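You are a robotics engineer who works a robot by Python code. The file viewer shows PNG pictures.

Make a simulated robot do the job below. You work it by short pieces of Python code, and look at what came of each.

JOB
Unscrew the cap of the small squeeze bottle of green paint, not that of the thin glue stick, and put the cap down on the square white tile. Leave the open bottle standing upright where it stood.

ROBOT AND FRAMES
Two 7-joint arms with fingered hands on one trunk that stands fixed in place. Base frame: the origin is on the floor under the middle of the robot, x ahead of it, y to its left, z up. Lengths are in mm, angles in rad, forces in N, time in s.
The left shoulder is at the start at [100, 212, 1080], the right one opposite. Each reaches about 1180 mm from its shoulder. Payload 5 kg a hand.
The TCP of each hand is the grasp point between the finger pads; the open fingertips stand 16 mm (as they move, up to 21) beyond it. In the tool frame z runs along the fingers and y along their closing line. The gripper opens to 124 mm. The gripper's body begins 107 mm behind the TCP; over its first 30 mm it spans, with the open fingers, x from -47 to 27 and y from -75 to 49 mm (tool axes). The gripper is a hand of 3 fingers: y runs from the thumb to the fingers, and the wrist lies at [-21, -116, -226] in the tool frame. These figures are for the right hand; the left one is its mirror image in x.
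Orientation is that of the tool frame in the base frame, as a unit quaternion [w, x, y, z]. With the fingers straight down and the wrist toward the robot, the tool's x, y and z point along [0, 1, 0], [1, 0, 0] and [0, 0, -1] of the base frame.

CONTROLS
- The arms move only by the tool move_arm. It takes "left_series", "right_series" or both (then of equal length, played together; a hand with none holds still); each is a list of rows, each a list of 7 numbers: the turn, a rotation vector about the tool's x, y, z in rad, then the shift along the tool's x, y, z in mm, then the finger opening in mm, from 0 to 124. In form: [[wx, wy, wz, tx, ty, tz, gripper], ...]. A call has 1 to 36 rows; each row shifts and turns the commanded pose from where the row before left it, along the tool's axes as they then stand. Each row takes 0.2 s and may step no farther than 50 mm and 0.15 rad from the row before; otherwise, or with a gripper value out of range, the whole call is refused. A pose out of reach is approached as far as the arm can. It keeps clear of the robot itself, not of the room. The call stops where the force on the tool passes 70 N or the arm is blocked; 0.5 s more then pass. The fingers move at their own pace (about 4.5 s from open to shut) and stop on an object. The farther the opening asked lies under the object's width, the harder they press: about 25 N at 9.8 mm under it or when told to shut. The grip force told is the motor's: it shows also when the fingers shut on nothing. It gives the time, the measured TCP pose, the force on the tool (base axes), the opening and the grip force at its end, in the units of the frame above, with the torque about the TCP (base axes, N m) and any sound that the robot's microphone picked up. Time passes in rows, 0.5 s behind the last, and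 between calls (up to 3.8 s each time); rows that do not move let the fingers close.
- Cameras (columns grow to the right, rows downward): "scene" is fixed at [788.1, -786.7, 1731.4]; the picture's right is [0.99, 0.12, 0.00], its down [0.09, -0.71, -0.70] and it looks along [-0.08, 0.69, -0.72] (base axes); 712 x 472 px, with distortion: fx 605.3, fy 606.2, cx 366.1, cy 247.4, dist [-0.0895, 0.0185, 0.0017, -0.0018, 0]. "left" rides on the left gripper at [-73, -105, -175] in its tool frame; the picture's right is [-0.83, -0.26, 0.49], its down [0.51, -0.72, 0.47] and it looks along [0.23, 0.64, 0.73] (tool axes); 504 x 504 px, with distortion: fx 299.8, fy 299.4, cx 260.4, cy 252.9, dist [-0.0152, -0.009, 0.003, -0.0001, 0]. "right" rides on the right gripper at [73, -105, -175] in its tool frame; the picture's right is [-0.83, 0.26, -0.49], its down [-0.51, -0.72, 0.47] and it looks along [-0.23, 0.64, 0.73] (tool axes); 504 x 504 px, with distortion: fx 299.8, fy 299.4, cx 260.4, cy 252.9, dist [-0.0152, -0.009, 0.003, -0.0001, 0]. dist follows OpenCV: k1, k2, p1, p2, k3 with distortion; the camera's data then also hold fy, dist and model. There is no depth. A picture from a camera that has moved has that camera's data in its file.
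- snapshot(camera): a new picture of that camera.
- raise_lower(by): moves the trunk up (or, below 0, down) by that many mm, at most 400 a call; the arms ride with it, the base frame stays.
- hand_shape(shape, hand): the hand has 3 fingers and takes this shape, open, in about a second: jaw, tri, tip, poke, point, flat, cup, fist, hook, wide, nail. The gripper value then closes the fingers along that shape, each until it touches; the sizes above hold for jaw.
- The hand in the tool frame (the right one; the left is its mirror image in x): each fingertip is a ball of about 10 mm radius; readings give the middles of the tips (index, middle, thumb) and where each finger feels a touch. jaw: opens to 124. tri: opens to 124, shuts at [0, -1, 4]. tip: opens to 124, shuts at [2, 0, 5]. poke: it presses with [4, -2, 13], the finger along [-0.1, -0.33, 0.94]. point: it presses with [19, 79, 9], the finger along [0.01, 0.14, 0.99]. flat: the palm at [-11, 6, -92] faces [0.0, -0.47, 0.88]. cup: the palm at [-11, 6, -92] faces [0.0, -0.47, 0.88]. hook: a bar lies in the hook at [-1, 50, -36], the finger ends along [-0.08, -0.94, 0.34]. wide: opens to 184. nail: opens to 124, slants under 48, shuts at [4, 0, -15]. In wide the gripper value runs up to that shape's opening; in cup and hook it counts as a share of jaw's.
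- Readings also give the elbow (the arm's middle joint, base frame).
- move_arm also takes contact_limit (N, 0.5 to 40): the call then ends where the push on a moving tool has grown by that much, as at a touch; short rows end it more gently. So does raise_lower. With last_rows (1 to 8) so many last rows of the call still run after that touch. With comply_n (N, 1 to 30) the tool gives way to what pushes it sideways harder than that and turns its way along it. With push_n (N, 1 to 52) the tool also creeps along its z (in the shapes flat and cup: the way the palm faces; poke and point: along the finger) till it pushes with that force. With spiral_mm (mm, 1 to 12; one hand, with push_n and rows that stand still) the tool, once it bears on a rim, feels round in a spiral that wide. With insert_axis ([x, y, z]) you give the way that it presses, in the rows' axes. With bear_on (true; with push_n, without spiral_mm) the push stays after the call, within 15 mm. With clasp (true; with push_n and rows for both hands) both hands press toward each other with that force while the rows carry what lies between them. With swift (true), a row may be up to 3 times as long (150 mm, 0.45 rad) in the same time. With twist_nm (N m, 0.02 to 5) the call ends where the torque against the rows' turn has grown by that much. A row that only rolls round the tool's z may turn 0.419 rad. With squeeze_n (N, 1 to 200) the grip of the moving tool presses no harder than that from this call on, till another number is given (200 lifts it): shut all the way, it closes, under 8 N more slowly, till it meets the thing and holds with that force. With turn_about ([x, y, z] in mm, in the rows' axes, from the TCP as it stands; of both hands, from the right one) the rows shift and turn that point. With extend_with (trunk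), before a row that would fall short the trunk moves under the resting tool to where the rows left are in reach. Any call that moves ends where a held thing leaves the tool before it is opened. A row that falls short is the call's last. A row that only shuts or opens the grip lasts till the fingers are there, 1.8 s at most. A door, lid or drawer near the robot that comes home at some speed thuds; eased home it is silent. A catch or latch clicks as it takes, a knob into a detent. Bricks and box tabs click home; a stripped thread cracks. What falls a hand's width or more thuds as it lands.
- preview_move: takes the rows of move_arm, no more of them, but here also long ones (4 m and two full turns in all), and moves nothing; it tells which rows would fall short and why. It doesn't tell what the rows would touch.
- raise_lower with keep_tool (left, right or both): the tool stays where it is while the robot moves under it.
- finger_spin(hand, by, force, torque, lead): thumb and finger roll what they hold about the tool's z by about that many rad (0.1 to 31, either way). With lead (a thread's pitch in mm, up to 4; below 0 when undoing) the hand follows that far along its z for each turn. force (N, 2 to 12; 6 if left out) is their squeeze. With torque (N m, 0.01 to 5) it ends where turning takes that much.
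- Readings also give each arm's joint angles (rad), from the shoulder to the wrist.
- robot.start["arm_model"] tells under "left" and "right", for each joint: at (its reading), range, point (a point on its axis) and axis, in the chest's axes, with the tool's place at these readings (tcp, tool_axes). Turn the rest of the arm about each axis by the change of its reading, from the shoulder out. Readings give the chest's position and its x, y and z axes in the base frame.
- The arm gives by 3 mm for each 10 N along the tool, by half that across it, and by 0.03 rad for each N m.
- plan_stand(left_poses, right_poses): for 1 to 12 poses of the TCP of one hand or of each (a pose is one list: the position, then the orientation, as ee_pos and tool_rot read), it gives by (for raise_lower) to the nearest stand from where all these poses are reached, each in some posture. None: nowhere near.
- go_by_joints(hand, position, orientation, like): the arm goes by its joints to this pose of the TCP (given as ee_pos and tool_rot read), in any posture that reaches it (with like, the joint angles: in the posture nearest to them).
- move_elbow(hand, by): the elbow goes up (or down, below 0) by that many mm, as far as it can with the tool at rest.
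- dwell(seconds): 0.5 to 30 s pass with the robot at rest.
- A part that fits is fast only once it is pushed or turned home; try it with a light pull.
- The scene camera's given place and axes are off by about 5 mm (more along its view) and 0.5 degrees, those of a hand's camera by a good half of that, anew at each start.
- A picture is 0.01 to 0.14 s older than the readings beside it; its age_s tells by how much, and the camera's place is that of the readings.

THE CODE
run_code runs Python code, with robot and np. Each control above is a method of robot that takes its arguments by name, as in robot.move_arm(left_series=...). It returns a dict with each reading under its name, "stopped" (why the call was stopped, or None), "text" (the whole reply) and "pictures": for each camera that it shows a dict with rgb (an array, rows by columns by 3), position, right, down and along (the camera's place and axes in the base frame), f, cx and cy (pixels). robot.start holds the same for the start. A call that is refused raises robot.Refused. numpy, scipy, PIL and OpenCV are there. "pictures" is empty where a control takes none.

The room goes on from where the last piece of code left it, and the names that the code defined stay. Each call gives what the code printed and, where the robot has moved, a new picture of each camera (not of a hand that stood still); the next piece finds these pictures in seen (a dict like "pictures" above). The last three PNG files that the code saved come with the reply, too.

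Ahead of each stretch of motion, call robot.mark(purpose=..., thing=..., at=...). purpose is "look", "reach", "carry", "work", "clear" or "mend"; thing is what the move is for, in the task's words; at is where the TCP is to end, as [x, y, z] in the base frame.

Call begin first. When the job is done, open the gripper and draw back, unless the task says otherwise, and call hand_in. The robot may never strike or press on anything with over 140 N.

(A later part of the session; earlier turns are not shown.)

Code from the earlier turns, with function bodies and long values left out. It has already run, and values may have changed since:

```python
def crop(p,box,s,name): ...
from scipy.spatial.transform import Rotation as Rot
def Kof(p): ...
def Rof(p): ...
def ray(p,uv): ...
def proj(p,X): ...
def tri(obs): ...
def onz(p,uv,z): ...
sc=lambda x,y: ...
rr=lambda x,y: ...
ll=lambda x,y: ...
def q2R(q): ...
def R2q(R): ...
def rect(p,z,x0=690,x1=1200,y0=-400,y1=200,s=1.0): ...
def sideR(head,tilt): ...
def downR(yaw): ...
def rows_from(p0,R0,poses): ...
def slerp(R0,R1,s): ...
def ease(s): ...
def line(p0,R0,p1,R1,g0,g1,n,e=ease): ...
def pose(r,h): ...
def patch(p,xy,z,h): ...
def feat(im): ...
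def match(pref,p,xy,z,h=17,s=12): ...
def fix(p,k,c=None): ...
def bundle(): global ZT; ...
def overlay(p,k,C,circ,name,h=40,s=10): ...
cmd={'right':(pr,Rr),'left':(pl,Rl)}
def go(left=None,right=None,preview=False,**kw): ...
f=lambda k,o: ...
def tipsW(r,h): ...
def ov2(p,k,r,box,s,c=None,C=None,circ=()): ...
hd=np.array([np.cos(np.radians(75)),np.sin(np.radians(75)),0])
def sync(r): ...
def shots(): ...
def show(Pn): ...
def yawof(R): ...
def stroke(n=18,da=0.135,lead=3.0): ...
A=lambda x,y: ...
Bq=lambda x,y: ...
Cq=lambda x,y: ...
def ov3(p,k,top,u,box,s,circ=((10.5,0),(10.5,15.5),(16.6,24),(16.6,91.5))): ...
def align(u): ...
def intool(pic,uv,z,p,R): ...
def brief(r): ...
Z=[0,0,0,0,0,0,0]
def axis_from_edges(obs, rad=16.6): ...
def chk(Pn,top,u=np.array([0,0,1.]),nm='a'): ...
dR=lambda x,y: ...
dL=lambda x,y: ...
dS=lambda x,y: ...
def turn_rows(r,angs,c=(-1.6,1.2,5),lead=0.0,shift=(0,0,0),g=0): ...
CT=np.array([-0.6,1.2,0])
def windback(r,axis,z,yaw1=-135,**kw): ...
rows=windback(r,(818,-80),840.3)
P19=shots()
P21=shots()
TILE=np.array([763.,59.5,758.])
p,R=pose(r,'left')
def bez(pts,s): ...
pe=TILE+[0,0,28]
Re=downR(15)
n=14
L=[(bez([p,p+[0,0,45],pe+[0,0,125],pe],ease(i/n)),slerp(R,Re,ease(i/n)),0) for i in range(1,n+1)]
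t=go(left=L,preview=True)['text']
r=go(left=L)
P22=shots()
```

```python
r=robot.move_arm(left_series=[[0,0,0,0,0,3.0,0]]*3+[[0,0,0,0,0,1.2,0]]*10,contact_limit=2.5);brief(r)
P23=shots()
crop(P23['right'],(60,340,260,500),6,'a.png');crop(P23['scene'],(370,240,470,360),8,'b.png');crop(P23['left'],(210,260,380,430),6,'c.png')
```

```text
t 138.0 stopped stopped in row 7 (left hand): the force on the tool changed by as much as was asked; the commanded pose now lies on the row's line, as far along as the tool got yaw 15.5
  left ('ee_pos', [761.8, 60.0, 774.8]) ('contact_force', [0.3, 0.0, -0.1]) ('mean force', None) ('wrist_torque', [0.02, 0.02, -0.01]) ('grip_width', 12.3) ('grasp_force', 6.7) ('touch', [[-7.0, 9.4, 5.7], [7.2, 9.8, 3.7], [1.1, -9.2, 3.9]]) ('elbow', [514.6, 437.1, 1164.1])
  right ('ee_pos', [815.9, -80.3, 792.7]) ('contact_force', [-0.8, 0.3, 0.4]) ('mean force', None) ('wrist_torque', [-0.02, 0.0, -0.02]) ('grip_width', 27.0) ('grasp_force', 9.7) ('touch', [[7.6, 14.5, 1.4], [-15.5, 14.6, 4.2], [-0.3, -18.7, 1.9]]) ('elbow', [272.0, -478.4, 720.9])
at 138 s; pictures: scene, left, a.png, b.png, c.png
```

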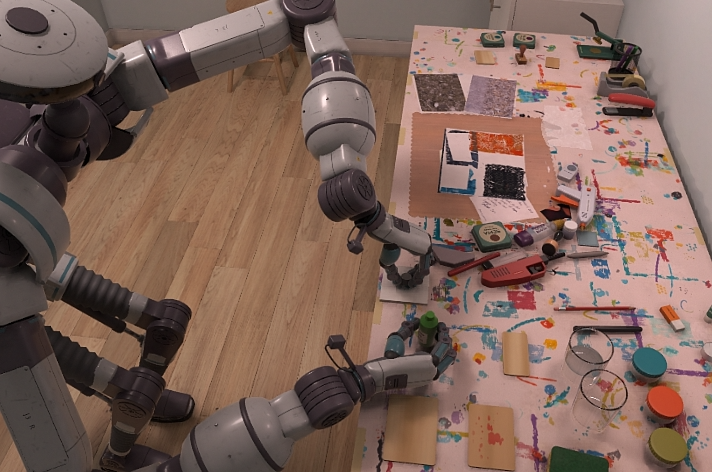

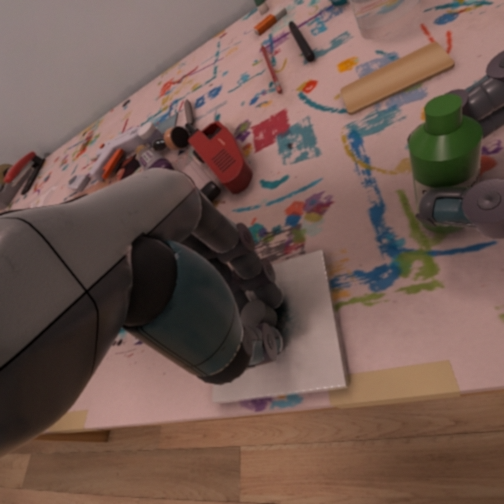

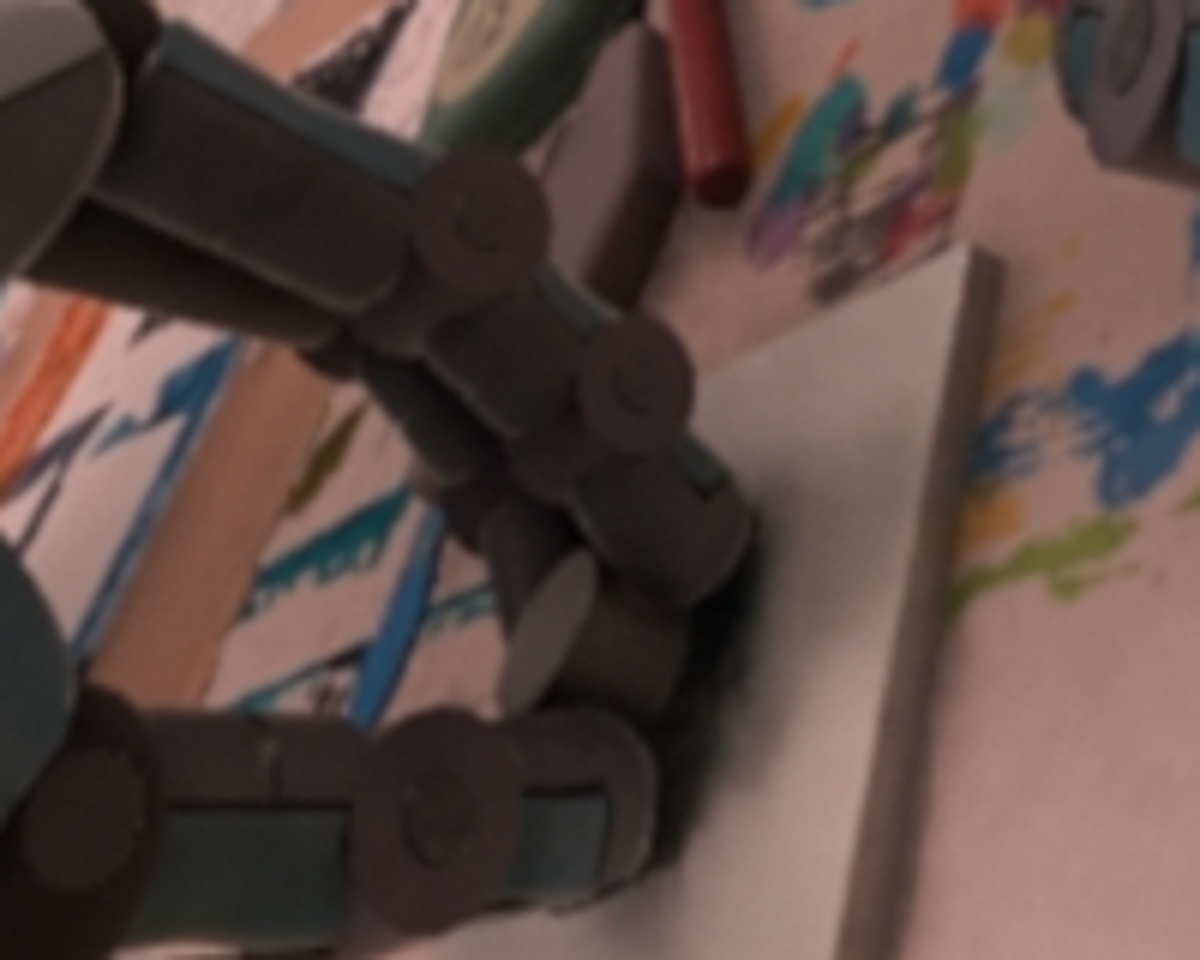

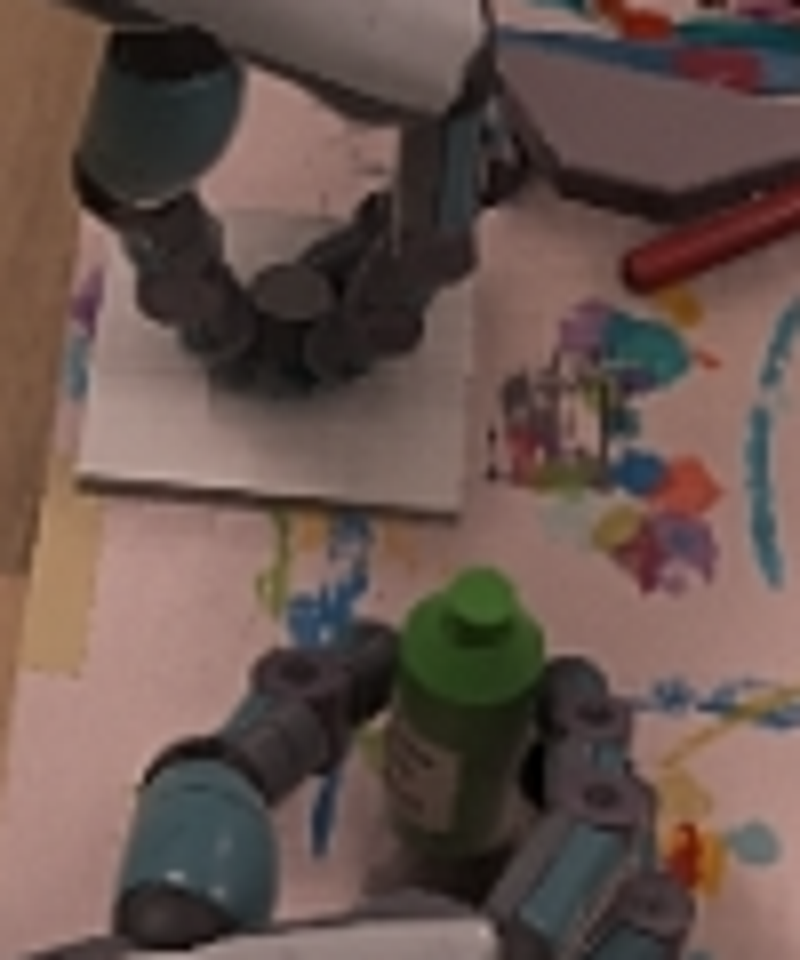

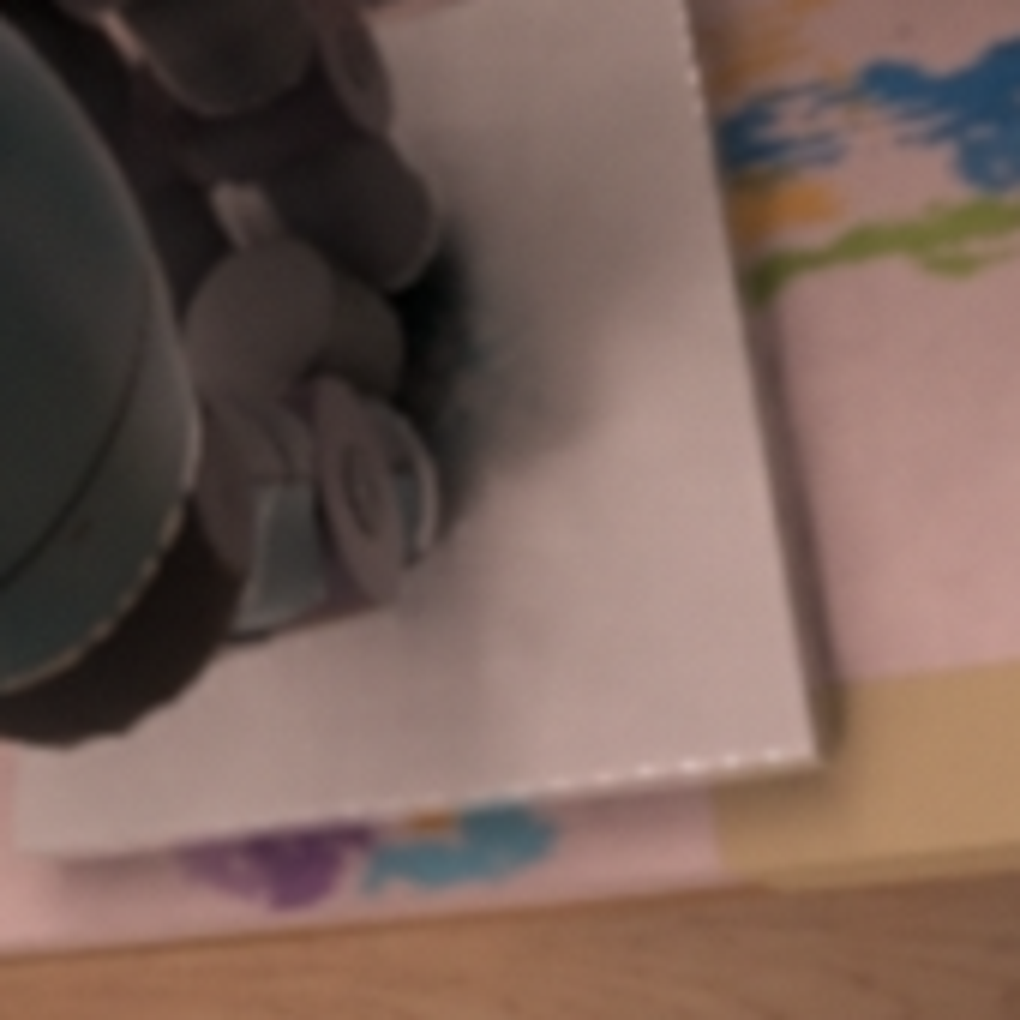

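```python
cmd['left']=pose(r,'left');cmd['right']=pose(r,'right')
pl,Rl=cmd['left'];pr,Rr=cmd['right']
ple=pl+[-60,70,170];pre=pr-130*hd+[0,0,100]
robot.mark(purpose='clear',thing='cap on the tile and open bottle',at=[float(a) for a in ple])
r=robot.move_arm(left_series=[[0,0,0,0,0,0,27]],right_series=[[0,0,0,0,0,0,52]]);brief(r)
assert not r['stopped'] and r['right_grip_width']>45 and r['left_grip_width']>24 and not r.get('right_touch')
n=14
L=[(bez([pl,pl+[0,0,100],ple],ease(i/n)),Rl,min(60,27+4*i)) for i in range(1,n+1)]
Rs=[(bez([pr,pr-90*hd+[0,0,10],pre],ease(i/n)),Rr,min(80,52+5*i)) for i in range(1,n+1)]
t=go(L,Rs,preview=True)['text'];print(t);assert 'every row is in reach' in t
r=go(L,Rs)
P24=shots()
crop(P24['scene'],(370,250,470,370),8,'a.png');crop(P24['left'],(250,150,504,404),4,'b.png');crop(P24['right'],(0,200,300,500),4,'c.png')
```

```text
t 139.7 stopped None yaw 15.5
  left ('ee_pos', [761.9, 60.0, 774.9]) ('contact_force', [-0.1, 0.3, -0.4]) ('mean force', [-0.11, 0.19, -0.09]) ('wrist_torque', [-0.02, -0.01, 0.0]) ('grip_width', 27.5) ('grasp_force', 0.0) ('touch', None) ('elbow', [514.6, 437.1, 1164.1])
  right ('ee_pos', [815.9, -80.3, 792.7]) ('contact_force', [-0.5, -0.2, 0.3]) ('mean force', [-0.17, -0.06, -0.02]) ('wrist_torque', [-0.04, 0.0, -0.01]) ('grip_width', 50.7) ('grasp_force', 0.1) ('touch', None) ('elbow', [272.0, -478.4, 720.9])
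every row is in reach
left fingertips at the last pose, as now bent (base frame): [[728.0, 124.0, 939.0], [722.0, 149.0, 939.0], [679.0, 124.0, 941.0]]
right fingertips at the last pose, as now bent (base frame): [[819.0, -207.0, 900.0], [818.0, -212.0, 877.0], [748.0, -191.0, 892.0]]
time: 143.0
left_ee_pos: [701.4, 132.0, 944.3]
left_tool_rot: [0.001, 0.605, 0.796, 0.0]
left_contact_force: [0.3, 0.8, -0.6]
left_wrist_torque: [-0.02, -0.01, -0.02]
left_grip_width: 57.9
left_grasp_force: 0.0
left_shape: tri
left_fingertips: [[-12.8, 40.6, 4.7], [12.9, 39.5, 5.5], [1.1, -40.7, 4.6]]
left_joint angles: [2.649, 0.801, -1.873, 2.152, 1.189, -1.445, 1.646]
left_elbow: [426.1, 531.3, 1224.2]
right_ee_pos: [784.0, -203.8, 893.4]
right_tool_rot: [-0.382, 0.619, 0.473, 0.498]
right_contact_force: [-0.6, -0.6, -0.8]
right_wrist_torque: [0.01, -0.01, -0.01]
right_grip_width: 79.5
right_grasp_force: 0.1
right_shape: jaw
right_fingertips: [[9.0, 48.8, 5.8], [-14.9, 48.2, 4.1], [-1.4, -50.7, 4.7]]
right_joint angles: [0.995, 0.958, -0.374, 1.976, -1.88, 0.44, -1.902]
right_elbow: [233.2, -594.5, 823.7]
left joints allow a turn about the tool's z of: [4.363, -1.571]
right joints allow a turn about the tool's z of: [6.283, -0.175]
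trunk travel left (down, up): [-269.0, 294.0]
chest position: [84.3, -0.8, 1091.8]
chest axes: [[0.8044, 0.0001, -0.5941], [0.0, 1.0, 0.0], [0.5941, 0.0, 0.8044]]
at 143 s; pictures: scene, right, left, a.png, b.png, c.png
```

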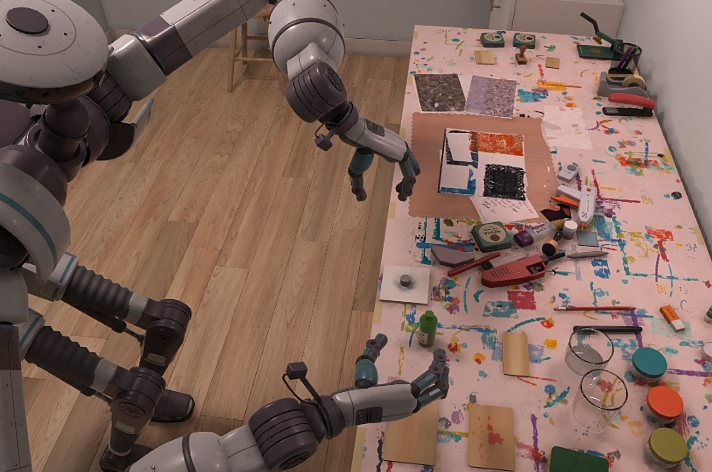

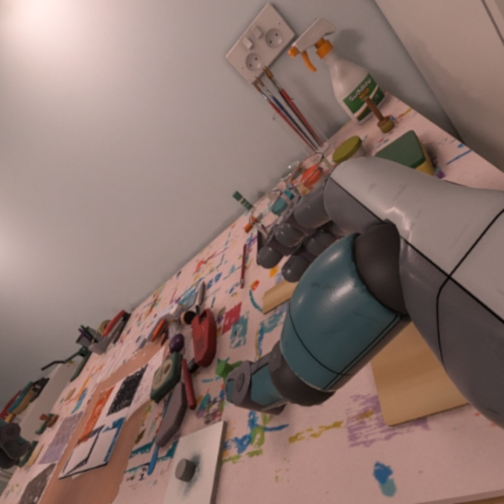

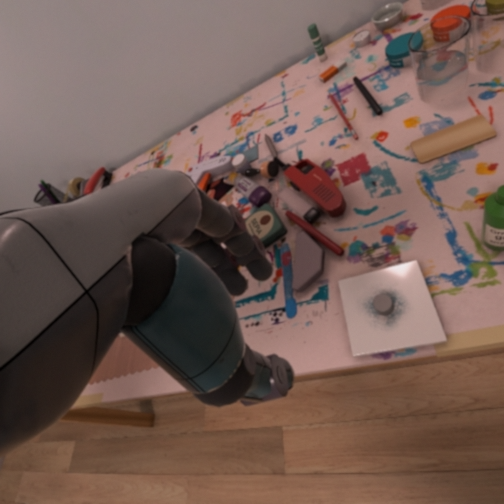

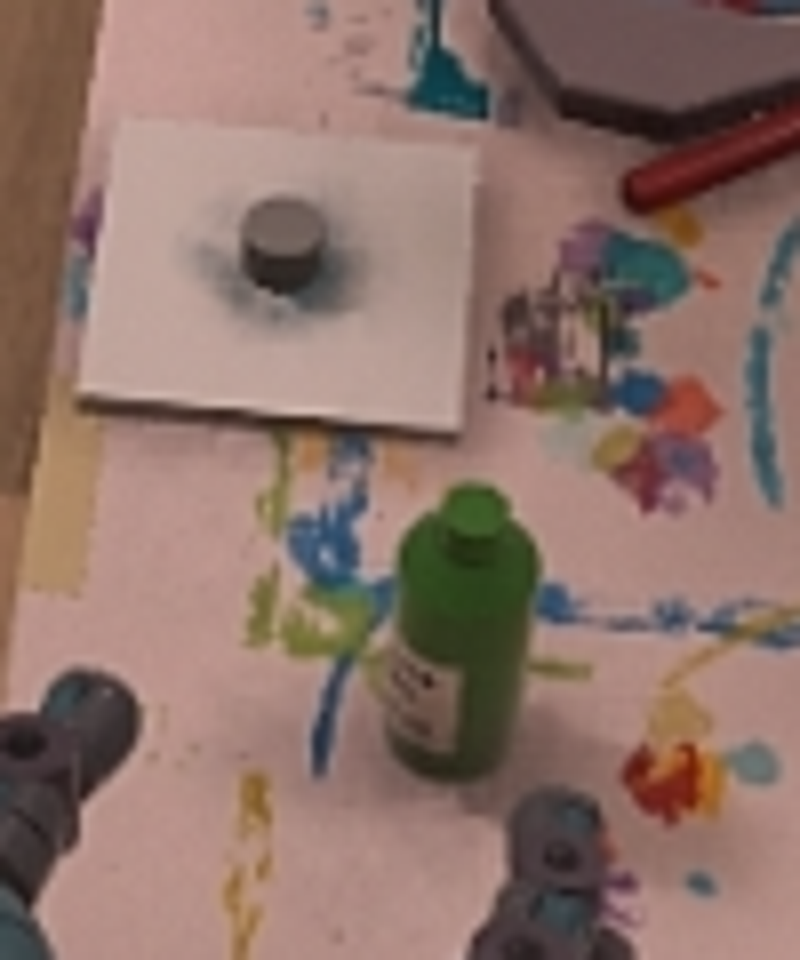

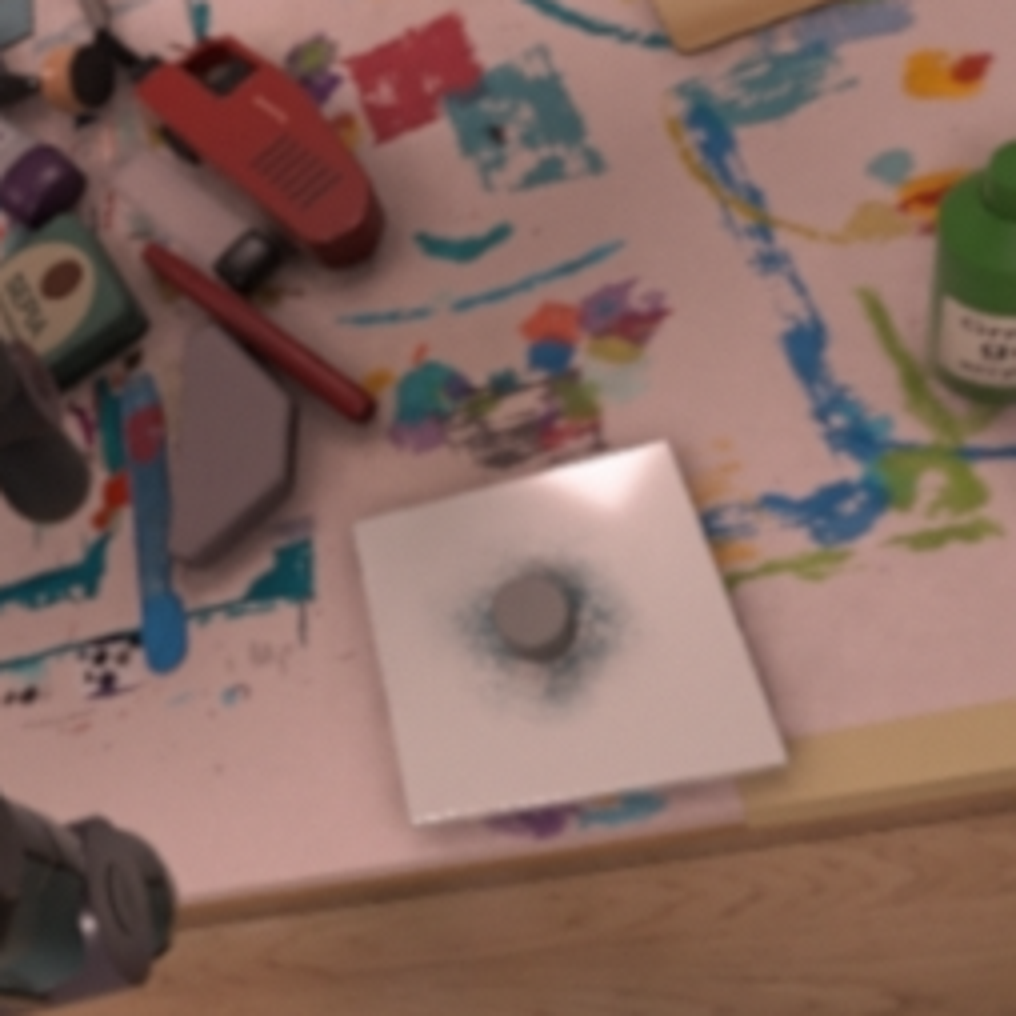

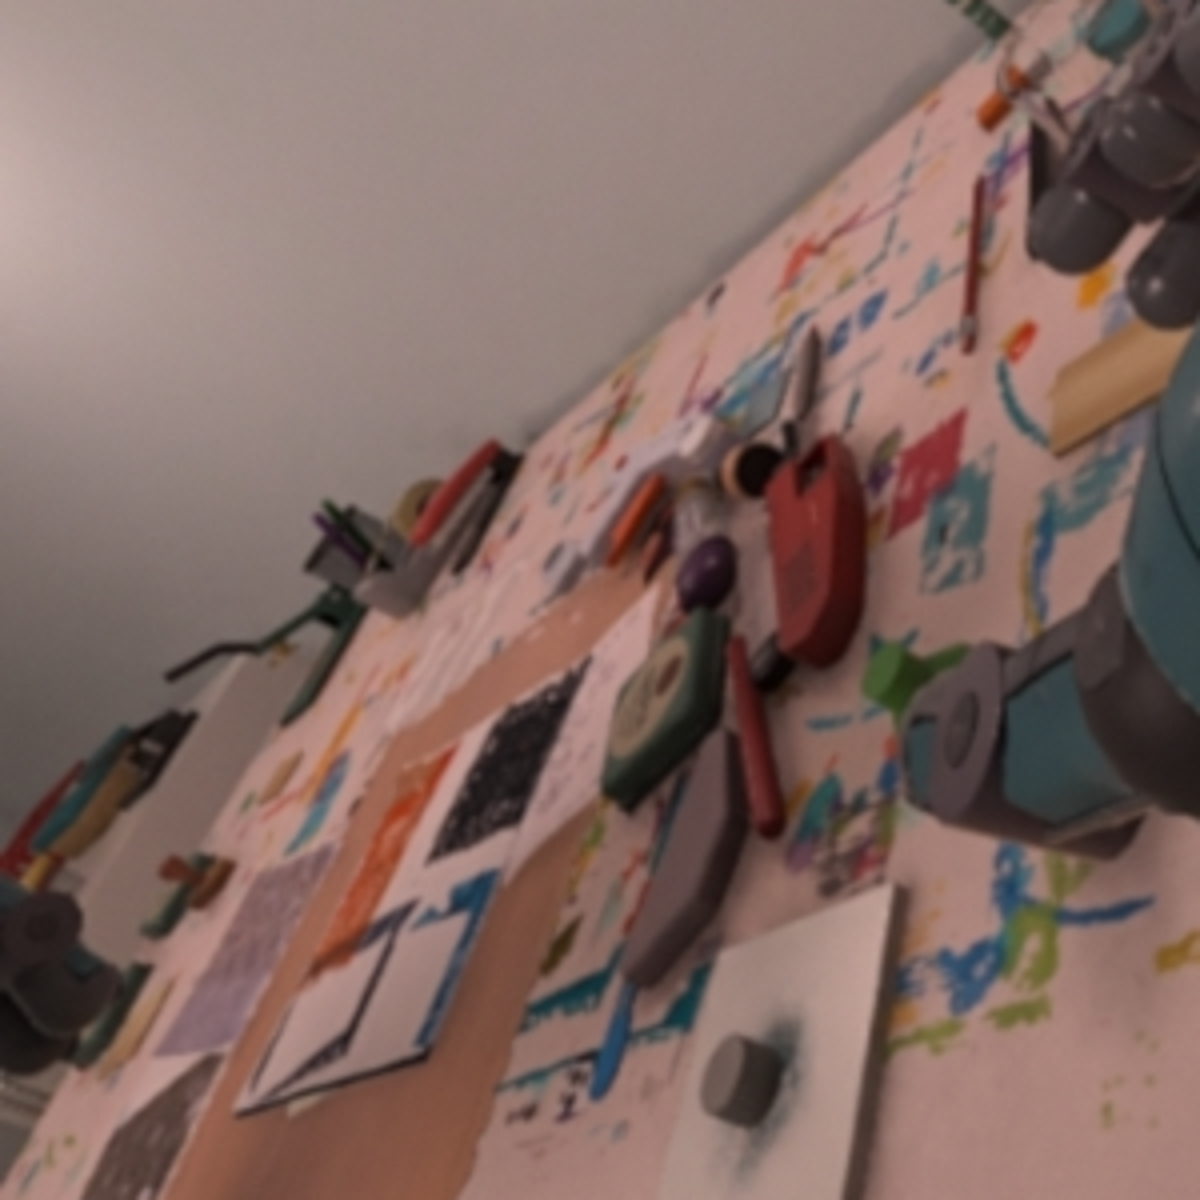

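Request:
hand_in()

```text
Handed in.
```

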